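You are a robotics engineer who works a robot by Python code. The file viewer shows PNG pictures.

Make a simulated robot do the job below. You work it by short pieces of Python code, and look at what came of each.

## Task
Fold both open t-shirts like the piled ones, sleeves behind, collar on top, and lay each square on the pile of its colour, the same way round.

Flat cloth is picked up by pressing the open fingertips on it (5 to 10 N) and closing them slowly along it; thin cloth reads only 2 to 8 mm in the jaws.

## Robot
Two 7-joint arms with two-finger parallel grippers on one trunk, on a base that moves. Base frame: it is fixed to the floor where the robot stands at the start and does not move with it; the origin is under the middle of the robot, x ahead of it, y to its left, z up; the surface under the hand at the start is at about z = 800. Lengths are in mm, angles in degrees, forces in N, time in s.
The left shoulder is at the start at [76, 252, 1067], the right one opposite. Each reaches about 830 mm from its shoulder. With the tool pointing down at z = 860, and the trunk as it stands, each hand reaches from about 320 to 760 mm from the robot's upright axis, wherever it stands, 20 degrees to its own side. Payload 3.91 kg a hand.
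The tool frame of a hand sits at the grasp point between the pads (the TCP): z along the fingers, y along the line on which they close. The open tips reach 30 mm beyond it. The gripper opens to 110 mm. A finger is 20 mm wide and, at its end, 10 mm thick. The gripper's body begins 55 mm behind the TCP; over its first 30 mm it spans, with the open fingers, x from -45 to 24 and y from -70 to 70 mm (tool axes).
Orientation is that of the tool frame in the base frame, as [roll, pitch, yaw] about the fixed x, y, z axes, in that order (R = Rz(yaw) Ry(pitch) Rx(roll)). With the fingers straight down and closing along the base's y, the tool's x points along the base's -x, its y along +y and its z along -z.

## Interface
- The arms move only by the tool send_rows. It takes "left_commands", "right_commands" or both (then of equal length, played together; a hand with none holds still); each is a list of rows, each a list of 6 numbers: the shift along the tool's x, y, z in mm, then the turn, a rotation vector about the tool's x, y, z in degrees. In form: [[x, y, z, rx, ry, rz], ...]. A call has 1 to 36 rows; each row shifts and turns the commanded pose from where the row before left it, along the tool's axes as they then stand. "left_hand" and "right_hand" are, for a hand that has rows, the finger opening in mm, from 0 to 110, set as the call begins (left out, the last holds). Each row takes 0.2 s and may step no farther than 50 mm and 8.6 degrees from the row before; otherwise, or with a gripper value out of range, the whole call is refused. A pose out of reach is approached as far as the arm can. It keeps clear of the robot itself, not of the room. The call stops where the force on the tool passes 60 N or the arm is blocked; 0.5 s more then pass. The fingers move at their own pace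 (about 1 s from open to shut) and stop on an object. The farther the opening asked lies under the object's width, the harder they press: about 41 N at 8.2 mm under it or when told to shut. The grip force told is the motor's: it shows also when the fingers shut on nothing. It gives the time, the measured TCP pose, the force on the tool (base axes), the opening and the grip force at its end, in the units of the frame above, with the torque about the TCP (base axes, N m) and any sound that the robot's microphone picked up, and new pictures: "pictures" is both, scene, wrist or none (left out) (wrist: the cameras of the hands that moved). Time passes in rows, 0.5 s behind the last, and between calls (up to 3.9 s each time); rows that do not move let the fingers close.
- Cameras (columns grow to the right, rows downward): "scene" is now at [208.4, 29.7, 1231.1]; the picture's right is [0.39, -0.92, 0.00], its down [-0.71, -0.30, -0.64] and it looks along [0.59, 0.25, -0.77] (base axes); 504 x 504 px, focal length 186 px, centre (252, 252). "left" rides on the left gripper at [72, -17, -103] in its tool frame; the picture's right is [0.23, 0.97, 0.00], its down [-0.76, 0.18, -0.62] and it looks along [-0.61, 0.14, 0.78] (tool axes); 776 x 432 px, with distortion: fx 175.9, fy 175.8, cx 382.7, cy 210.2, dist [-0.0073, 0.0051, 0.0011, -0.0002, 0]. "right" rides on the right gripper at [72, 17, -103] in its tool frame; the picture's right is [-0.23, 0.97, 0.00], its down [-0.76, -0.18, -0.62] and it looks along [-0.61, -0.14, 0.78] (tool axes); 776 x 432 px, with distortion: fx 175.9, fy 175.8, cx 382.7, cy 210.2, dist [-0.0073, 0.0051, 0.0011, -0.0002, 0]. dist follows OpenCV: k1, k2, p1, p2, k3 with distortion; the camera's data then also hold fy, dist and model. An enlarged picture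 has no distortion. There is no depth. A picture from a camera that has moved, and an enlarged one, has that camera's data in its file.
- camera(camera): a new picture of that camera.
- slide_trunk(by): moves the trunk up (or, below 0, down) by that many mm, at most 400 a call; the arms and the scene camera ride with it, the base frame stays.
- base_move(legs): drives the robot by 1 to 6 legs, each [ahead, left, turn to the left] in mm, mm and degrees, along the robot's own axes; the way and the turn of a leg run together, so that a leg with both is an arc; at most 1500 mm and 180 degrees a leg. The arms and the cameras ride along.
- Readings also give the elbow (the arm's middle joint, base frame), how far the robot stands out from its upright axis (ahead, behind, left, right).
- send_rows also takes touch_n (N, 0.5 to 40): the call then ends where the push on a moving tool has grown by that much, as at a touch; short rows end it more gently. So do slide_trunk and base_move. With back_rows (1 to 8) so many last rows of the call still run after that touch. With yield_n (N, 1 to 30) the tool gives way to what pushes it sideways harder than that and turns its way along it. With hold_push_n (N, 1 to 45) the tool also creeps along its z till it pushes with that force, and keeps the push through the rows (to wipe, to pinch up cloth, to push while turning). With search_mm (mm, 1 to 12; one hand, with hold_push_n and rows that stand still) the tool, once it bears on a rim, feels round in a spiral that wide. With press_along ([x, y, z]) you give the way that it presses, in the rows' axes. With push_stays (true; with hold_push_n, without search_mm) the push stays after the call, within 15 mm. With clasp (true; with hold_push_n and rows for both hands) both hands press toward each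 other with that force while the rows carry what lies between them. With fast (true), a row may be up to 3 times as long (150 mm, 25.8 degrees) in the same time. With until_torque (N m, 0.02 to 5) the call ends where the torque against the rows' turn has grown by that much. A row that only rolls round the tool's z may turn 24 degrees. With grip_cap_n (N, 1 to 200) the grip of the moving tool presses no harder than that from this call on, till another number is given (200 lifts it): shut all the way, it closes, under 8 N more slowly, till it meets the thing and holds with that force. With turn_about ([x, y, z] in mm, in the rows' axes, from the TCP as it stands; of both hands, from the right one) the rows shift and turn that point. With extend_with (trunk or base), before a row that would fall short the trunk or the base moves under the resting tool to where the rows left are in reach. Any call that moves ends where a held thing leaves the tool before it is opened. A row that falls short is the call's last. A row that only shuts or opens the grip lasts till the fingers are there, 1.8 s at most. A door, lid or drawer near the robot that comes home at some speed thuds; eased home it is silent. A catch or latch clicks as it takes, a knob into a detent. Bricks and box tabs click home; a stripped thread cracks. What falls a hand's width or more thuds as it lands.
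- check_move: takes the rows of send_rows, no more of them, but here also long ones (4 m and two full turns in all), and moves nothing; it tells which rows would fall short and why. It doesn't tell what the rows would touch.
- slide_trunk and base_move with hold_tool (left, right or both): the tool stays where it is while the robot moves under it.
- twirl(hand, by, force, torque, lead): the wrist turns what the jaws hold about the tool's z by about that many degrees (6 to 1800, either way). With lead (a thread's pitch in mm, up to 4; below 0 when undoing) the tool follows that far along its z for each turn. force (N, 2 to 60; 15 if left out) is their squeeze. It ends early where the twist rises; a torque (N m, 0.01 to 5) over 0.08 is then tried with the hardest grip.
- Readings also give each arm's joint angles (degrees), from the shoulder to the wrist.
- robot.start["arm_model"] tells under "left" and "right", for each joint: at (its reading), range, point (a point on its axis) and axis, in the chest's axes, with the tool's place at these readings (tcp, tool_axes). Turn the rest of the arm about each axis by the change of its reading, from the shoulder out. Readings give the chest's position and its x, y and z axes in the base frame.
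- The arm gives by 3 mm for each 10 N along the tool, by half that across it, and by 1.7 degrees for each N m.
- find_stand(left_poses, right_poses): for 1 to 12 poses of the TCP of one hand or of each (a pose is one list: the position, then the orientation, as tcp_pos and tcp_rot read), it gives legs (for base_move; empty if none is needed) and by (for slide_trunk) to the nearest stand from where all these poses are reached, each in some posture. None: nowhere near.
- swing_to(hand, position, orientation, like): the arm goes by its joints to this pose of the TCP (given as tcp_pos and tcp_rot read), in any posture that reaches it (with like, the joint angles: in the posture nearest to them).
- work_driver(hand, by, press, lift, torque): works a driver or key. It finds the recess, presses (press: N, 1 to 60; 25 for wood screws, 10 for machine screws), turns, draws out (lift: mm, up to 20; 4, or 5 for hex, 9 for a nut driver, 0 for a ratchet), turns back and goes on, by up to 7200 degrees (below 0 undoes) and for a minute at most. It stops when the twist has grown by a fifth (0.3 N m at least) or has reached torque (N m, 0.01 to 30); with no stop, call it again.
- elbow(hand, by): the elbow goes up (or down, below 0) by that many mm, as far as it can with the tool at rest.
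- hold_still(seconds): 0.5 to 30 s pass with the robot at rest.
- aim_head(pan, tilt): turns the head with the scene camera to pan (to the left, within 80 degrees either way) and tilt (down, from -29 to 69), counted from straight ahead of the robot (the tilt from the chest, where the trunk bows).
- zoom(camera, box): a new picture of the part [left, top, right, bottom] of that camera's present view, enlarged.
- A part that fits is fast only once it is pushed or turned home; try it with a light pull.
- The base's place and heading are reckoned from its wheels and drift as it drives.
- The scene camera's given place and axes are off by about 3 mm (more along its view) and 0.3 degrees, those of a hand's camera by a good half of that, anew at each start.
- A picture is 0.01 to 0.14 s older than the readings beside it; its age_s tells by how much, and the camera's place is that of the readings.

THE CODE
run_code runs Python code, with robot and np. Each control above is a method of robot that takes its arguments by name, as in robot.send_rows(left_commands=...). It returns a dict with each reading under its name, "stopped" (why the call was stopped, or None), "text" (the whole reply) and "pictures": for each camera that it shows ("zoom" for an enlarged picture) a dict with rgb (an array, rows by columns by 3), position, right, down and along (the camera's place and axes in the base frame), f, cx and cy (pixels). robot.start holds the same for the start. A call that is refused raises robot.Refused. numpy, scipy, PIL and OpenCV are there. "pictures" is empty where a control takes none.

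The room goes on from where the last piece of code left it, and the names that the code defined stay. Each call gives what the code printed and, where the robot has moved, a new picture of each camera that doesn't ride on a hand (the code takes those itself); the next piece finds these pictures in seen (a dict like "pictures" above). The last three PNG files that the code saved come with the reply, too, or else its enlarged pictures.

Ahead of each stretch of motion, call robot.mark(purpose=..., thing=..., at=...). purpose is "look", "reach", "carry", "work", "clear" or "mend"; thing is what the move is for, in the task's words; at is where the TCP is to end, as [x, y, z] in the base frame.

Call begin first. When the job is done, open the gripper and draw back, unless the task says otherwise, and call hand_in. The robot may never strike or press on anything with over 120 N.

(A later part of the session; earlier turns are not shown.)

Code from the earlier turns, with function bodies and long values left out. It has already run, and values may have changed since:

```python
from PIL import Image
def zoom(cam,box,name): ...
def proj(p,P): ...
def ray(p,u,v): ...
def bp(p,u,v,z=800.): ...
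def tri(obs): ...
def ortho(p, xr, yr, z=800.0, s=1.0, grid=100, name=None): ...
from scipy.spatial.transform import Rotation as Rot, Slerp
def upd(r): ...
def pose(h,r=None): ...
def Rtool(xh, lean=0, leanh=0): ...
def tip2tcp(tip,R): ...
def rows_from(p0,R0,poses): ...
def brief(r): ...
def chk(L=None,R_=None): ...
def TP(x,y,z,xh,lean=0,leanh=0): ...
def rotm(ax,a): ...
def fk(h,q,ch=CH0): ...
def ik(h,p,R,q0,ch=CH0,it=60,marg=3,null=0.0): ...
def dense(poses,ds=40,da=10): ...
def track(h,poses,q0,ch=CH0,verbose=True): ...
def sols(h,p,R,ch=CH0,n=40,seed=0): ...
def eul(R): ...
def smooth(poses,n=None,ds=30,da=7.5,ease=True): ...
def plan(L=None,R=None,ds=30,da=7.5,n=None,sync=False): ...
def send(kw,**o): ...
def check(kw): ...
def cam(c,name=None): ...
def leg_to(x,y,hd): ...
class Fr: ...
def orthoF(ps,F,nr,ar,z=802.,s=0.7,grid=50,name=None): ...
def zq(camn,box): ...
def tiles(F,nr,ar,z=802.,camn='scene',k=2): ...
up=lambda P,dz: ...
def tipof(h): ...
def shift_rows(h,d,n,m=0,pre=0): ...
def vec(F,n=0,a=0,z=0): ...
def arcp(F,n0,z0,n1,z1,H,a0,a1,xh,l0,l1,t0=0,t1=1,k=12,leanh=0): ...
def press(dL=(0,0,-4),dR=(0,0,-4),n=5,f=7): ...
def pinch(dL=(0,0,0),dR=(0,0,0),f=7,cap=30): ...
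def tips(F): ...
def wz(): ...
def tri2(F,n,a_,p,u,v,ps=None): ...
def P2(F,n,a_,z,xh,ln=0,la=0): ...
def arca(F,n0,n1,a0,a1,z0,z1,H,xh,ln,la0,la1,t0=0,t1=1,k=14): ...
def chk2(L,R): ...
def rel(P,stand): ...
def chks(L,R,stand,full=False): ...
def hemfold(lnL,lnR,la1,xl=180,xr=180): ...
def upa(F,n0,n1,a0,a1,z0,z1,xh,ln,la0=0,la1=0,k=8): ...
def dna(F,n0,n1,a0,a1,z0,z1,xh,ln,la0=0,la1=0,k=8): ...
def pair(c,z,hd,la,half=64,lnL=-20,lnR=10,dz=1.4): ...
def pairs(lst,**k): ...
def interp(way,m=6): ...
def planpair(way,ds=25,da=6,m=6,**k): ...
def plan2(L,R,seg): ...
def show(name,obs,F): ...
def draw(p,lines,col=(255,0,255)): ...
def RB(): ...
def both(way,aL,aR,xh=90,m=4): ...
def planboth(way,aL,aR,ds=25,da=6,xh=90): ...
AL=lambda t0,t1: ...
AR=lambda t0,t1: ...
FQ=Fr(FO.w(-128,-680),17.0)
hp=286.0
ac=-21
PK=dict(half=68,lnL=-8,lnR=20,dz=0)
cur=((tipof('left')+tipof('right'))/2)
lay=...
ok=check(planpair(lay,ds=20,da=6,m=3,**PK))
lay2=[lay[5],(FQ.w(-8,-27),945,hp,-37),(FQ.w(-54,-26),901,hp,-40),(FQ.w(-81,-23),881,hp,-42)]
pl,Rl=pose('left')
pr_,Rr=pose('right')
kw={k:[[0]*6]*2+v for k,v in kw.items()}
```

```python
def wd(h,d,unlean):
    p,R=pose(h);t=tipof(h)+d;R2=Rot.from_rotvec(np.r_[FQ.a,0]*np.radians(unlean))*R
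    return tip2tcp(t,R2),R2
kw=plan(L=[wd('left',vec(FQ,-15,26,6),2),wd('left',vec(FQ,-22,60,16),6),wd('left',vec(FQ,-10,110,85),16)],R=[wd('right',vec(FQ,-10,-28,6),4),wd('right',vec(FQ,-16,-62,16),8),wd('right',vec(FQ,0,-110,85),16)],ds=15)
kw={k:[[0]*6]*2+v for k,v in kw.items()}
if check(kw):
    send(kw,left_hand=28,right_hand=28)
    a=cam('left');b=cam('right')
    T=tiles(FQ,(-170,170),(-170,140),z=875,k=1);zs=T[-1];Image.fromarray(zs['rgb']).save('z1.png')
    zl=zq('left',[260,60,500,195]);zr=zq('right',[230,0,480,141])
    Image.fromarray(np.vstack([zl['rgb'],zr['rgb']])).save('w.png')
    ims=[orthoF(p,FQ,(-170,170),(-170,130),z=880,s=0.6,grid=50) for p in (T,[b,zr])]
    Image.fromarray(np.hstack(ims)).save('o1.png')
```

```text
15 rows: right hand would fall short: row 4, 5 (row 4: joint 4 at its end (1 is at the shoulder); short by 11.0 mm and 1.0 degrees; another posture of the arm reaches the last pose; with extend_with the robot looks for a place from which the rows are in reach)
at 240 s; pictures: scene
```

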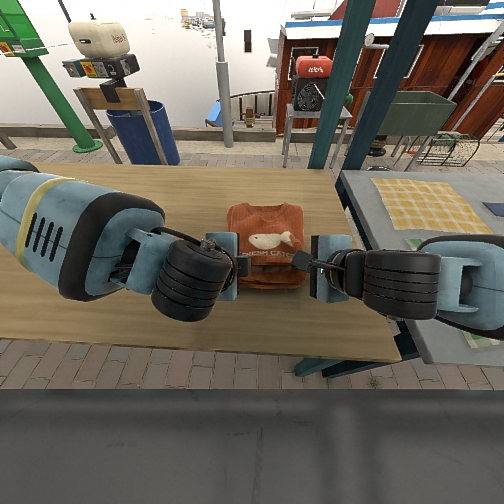

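```python
for un in (7,10,13):
    kw=plan(L=[wd('left',vec(FQ,-15,26,6),2),wd('left',vec(FQ,-22,60,16),6),wd('left',vec(FQ,-10,110,85),16)],R=[wd('right',vec(FQ,-6,-28,5),un),wd('right',vec(FQ,-10,-62,14),un+4),wd('right',vec(FQ,5,-110,85),un+10)],ds=15)
    kw={k:[[0]*6]*2+v for k,v in kw.items()}
    ok=check(kw)
    if ok: break
if ok:
    send(kw,left_hand=28,right_hand=28)
    a=cam('left');b=cam('right')
    T=tiles(FQ,(-170,170),(-170,140),z=875,k=1);zs=T[-1];Image.fromarray(zs['rgb']).save('z1.png')
    zl=zq('left',[260,60,500,195]);zr=zq('right',[230,0,480,141])
    Image.fromarray(np.vstack([zl['rgb'],zr['rgb']])).save('w.png')
    ims=[orthoF(p,FQ,(-170,170),(-170,130),z=880,s=0.6,grid=50) for p in (T,[b,zr])]
    Image.fromarray(np.hstack(ims)).save('o1.png')
```

```text
15 rows: every row is in reach
t 243.8 stopped: None
  left [643.4, -536.5, 993.3] [153.5, 7.8, 102.4] F [-0.4, -0.3, 0.0] w 28.3 gf 0.1 q [147.5, 47.2, -97.7, 133.6, 84.6, -75.3, -4.2]
  right [764.7, -888.1, 991.1] [153.3, -17.9, 115.1] F [-0.3, 0.0, -0.1] w 28.0 gf 0.1 q [118.9, 68.0, -68.6, 132.4, -92.0, 75.8, -28.0]
  base [266.2, -800.8, 17.1] chest [320.6, -785.1, 1077.7] trunk [-330.0, 184.0] out [490.0, 310.0, 540.0, 620.0]
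   ["left joints allow a turn about the tool's z of: [160.0, -170.0]", "right joints allow a turn about the tool's z of: [200.0, -140.0]", 'stops so far: 1']
at 244 s; pictures: scene, z1.png, w.png, o1.png
```

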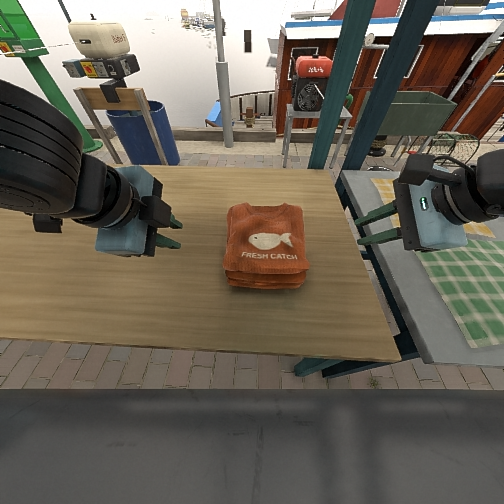

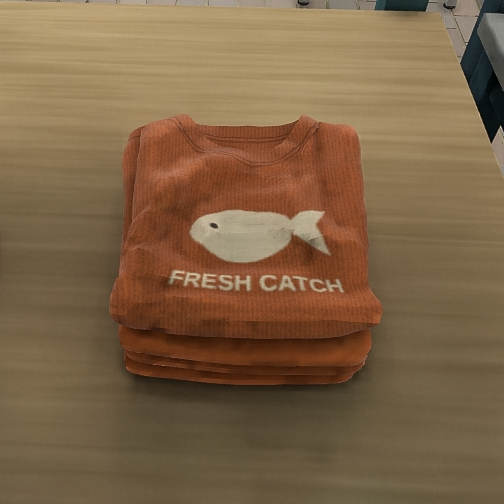

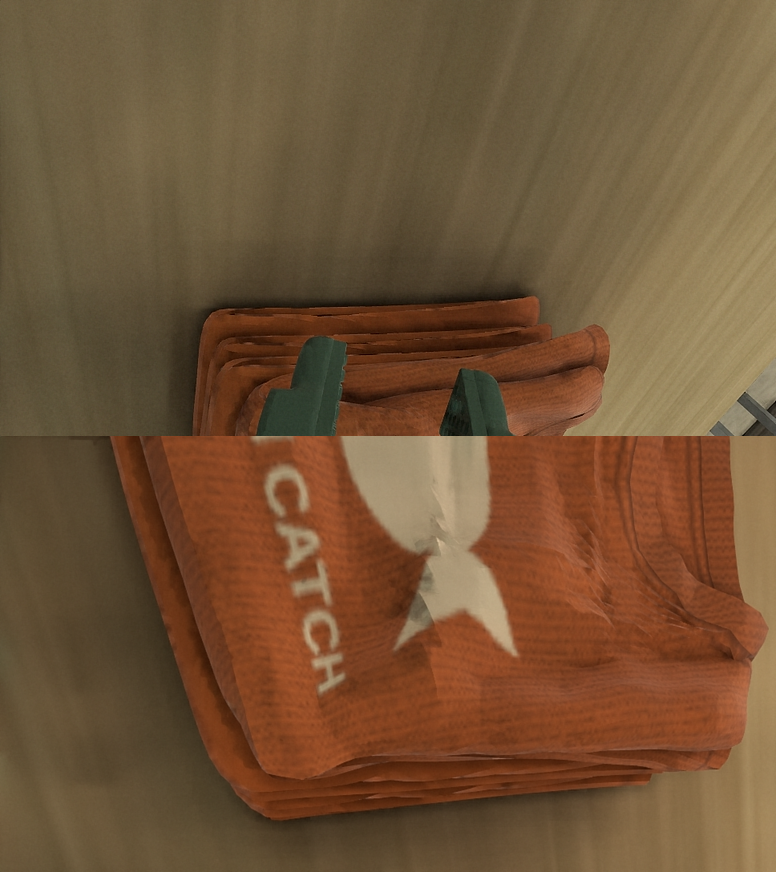

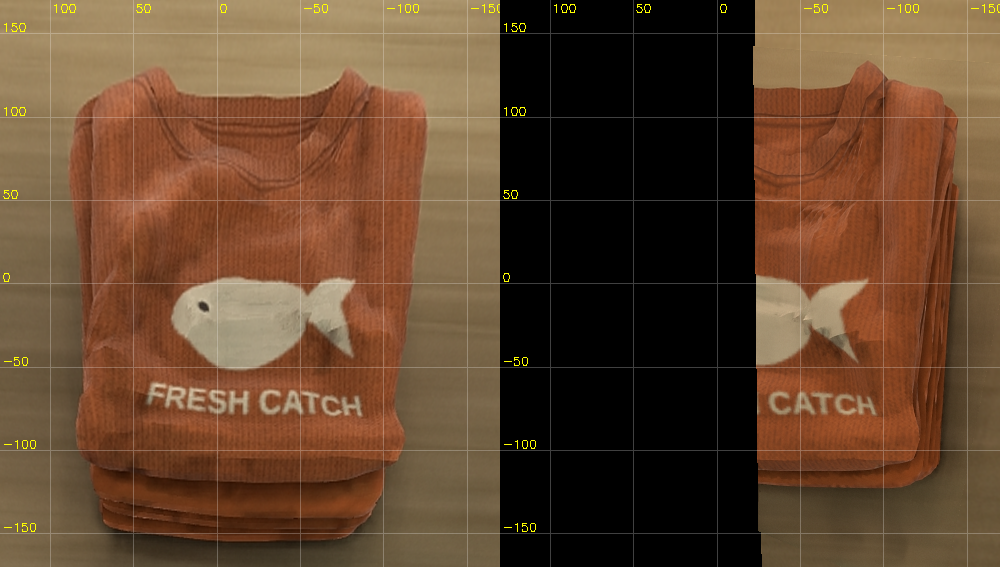

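```python
B=RB()
gl=B.P(450,260,1060,90);gr=B.P(450,-270,1060,90)
robot.mark(purpose='clear',thing='both piles',at=gl[0].tolist())
kw=plan(L=[gl],R=[gr],ds=30)
if check(kw):
    send(kw,left_hand=110,right_hand=110)
zq1=tiles(FQ,(-170,170),(-170,140),z=875,k=1)[-1];Image.fromarray(zq1['rgb']).save('z2.png')
robot.mark(purpose='look',thing='teal pile',at=gl[0].tolist())
r=upd(robot.aim_head(pan=62,tilt=30));p=r['pictures']['scene']
uv=proj(p,[458,800,860]);print(uv)
zoom('scene',[uv[0]-42,uv[1]-42,uv[0]+42,uv[1]+42],'z1.png');
```

```text
8 rows: every row is in reach
t 245.9 stopped: None
  left [619.2, -420.6, 1090.0] [-180.0, -0.2, 107.2] F [-0.7, -0.1, 0.0] w 109.9 gf 0.1 q [155.4, 51.4, -95.3, 106.4, 116.2, -104.1, -32.7]
  right [775.3, -925.9, 1089.8] [180.0, 0.1, 107.1] F [-0.3, -0.2, -0.2] w 109.5 gf 0.0 q [143.1, 52.2, -79.4, 106.4, -68.5, 111.9, -30.3]
  base [266.2, -800.8, 17.1] chest [320.5, -785.1, 1078.3] trunk [-330.0, 184.0] out [520.0, 310.0, 560.0, 570.0]
   ["left joints allow a turn about the tool's z of: [140.0, -210.0]", "right joints allow a turn about the tool's z of: [210.0, -140.0]", 'stops so far: 1']
[222.17 203.81]
z1.png (504, 504, 3) {'position': array([ 412.2, -673.4, 1261.6]), 'right': array([ 0.98, -0.19,  0.  ]), 'down': array([-0.09, -0.49, -0.87]), 'along': array([ 0.16,  0.85, -0.5 ]), 'f': 1116.0, 'cx': 430.8, 'cy': 541.2, 'age_s': 0.048}
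at 248 s; pictures: scene, z2.png, z1.png
```

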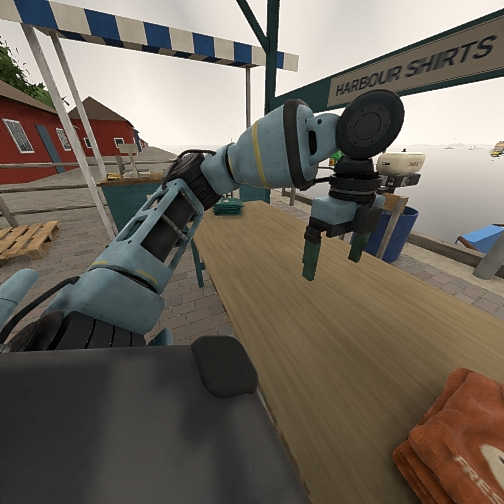

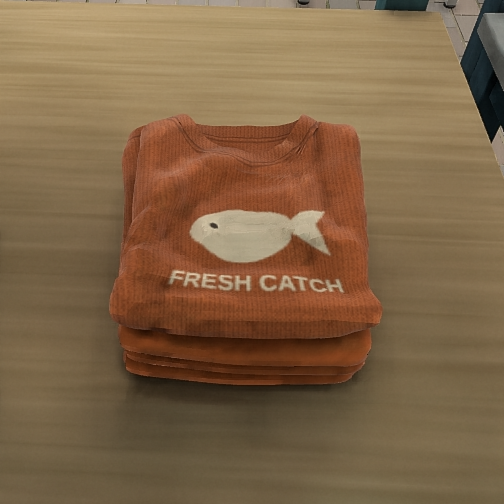

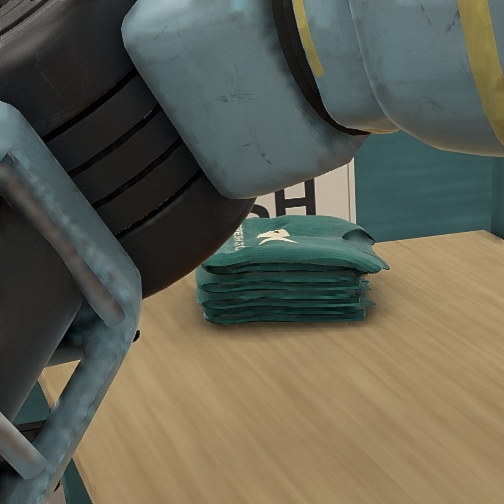

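Request:
hand_in()

```text
Handed in.
```

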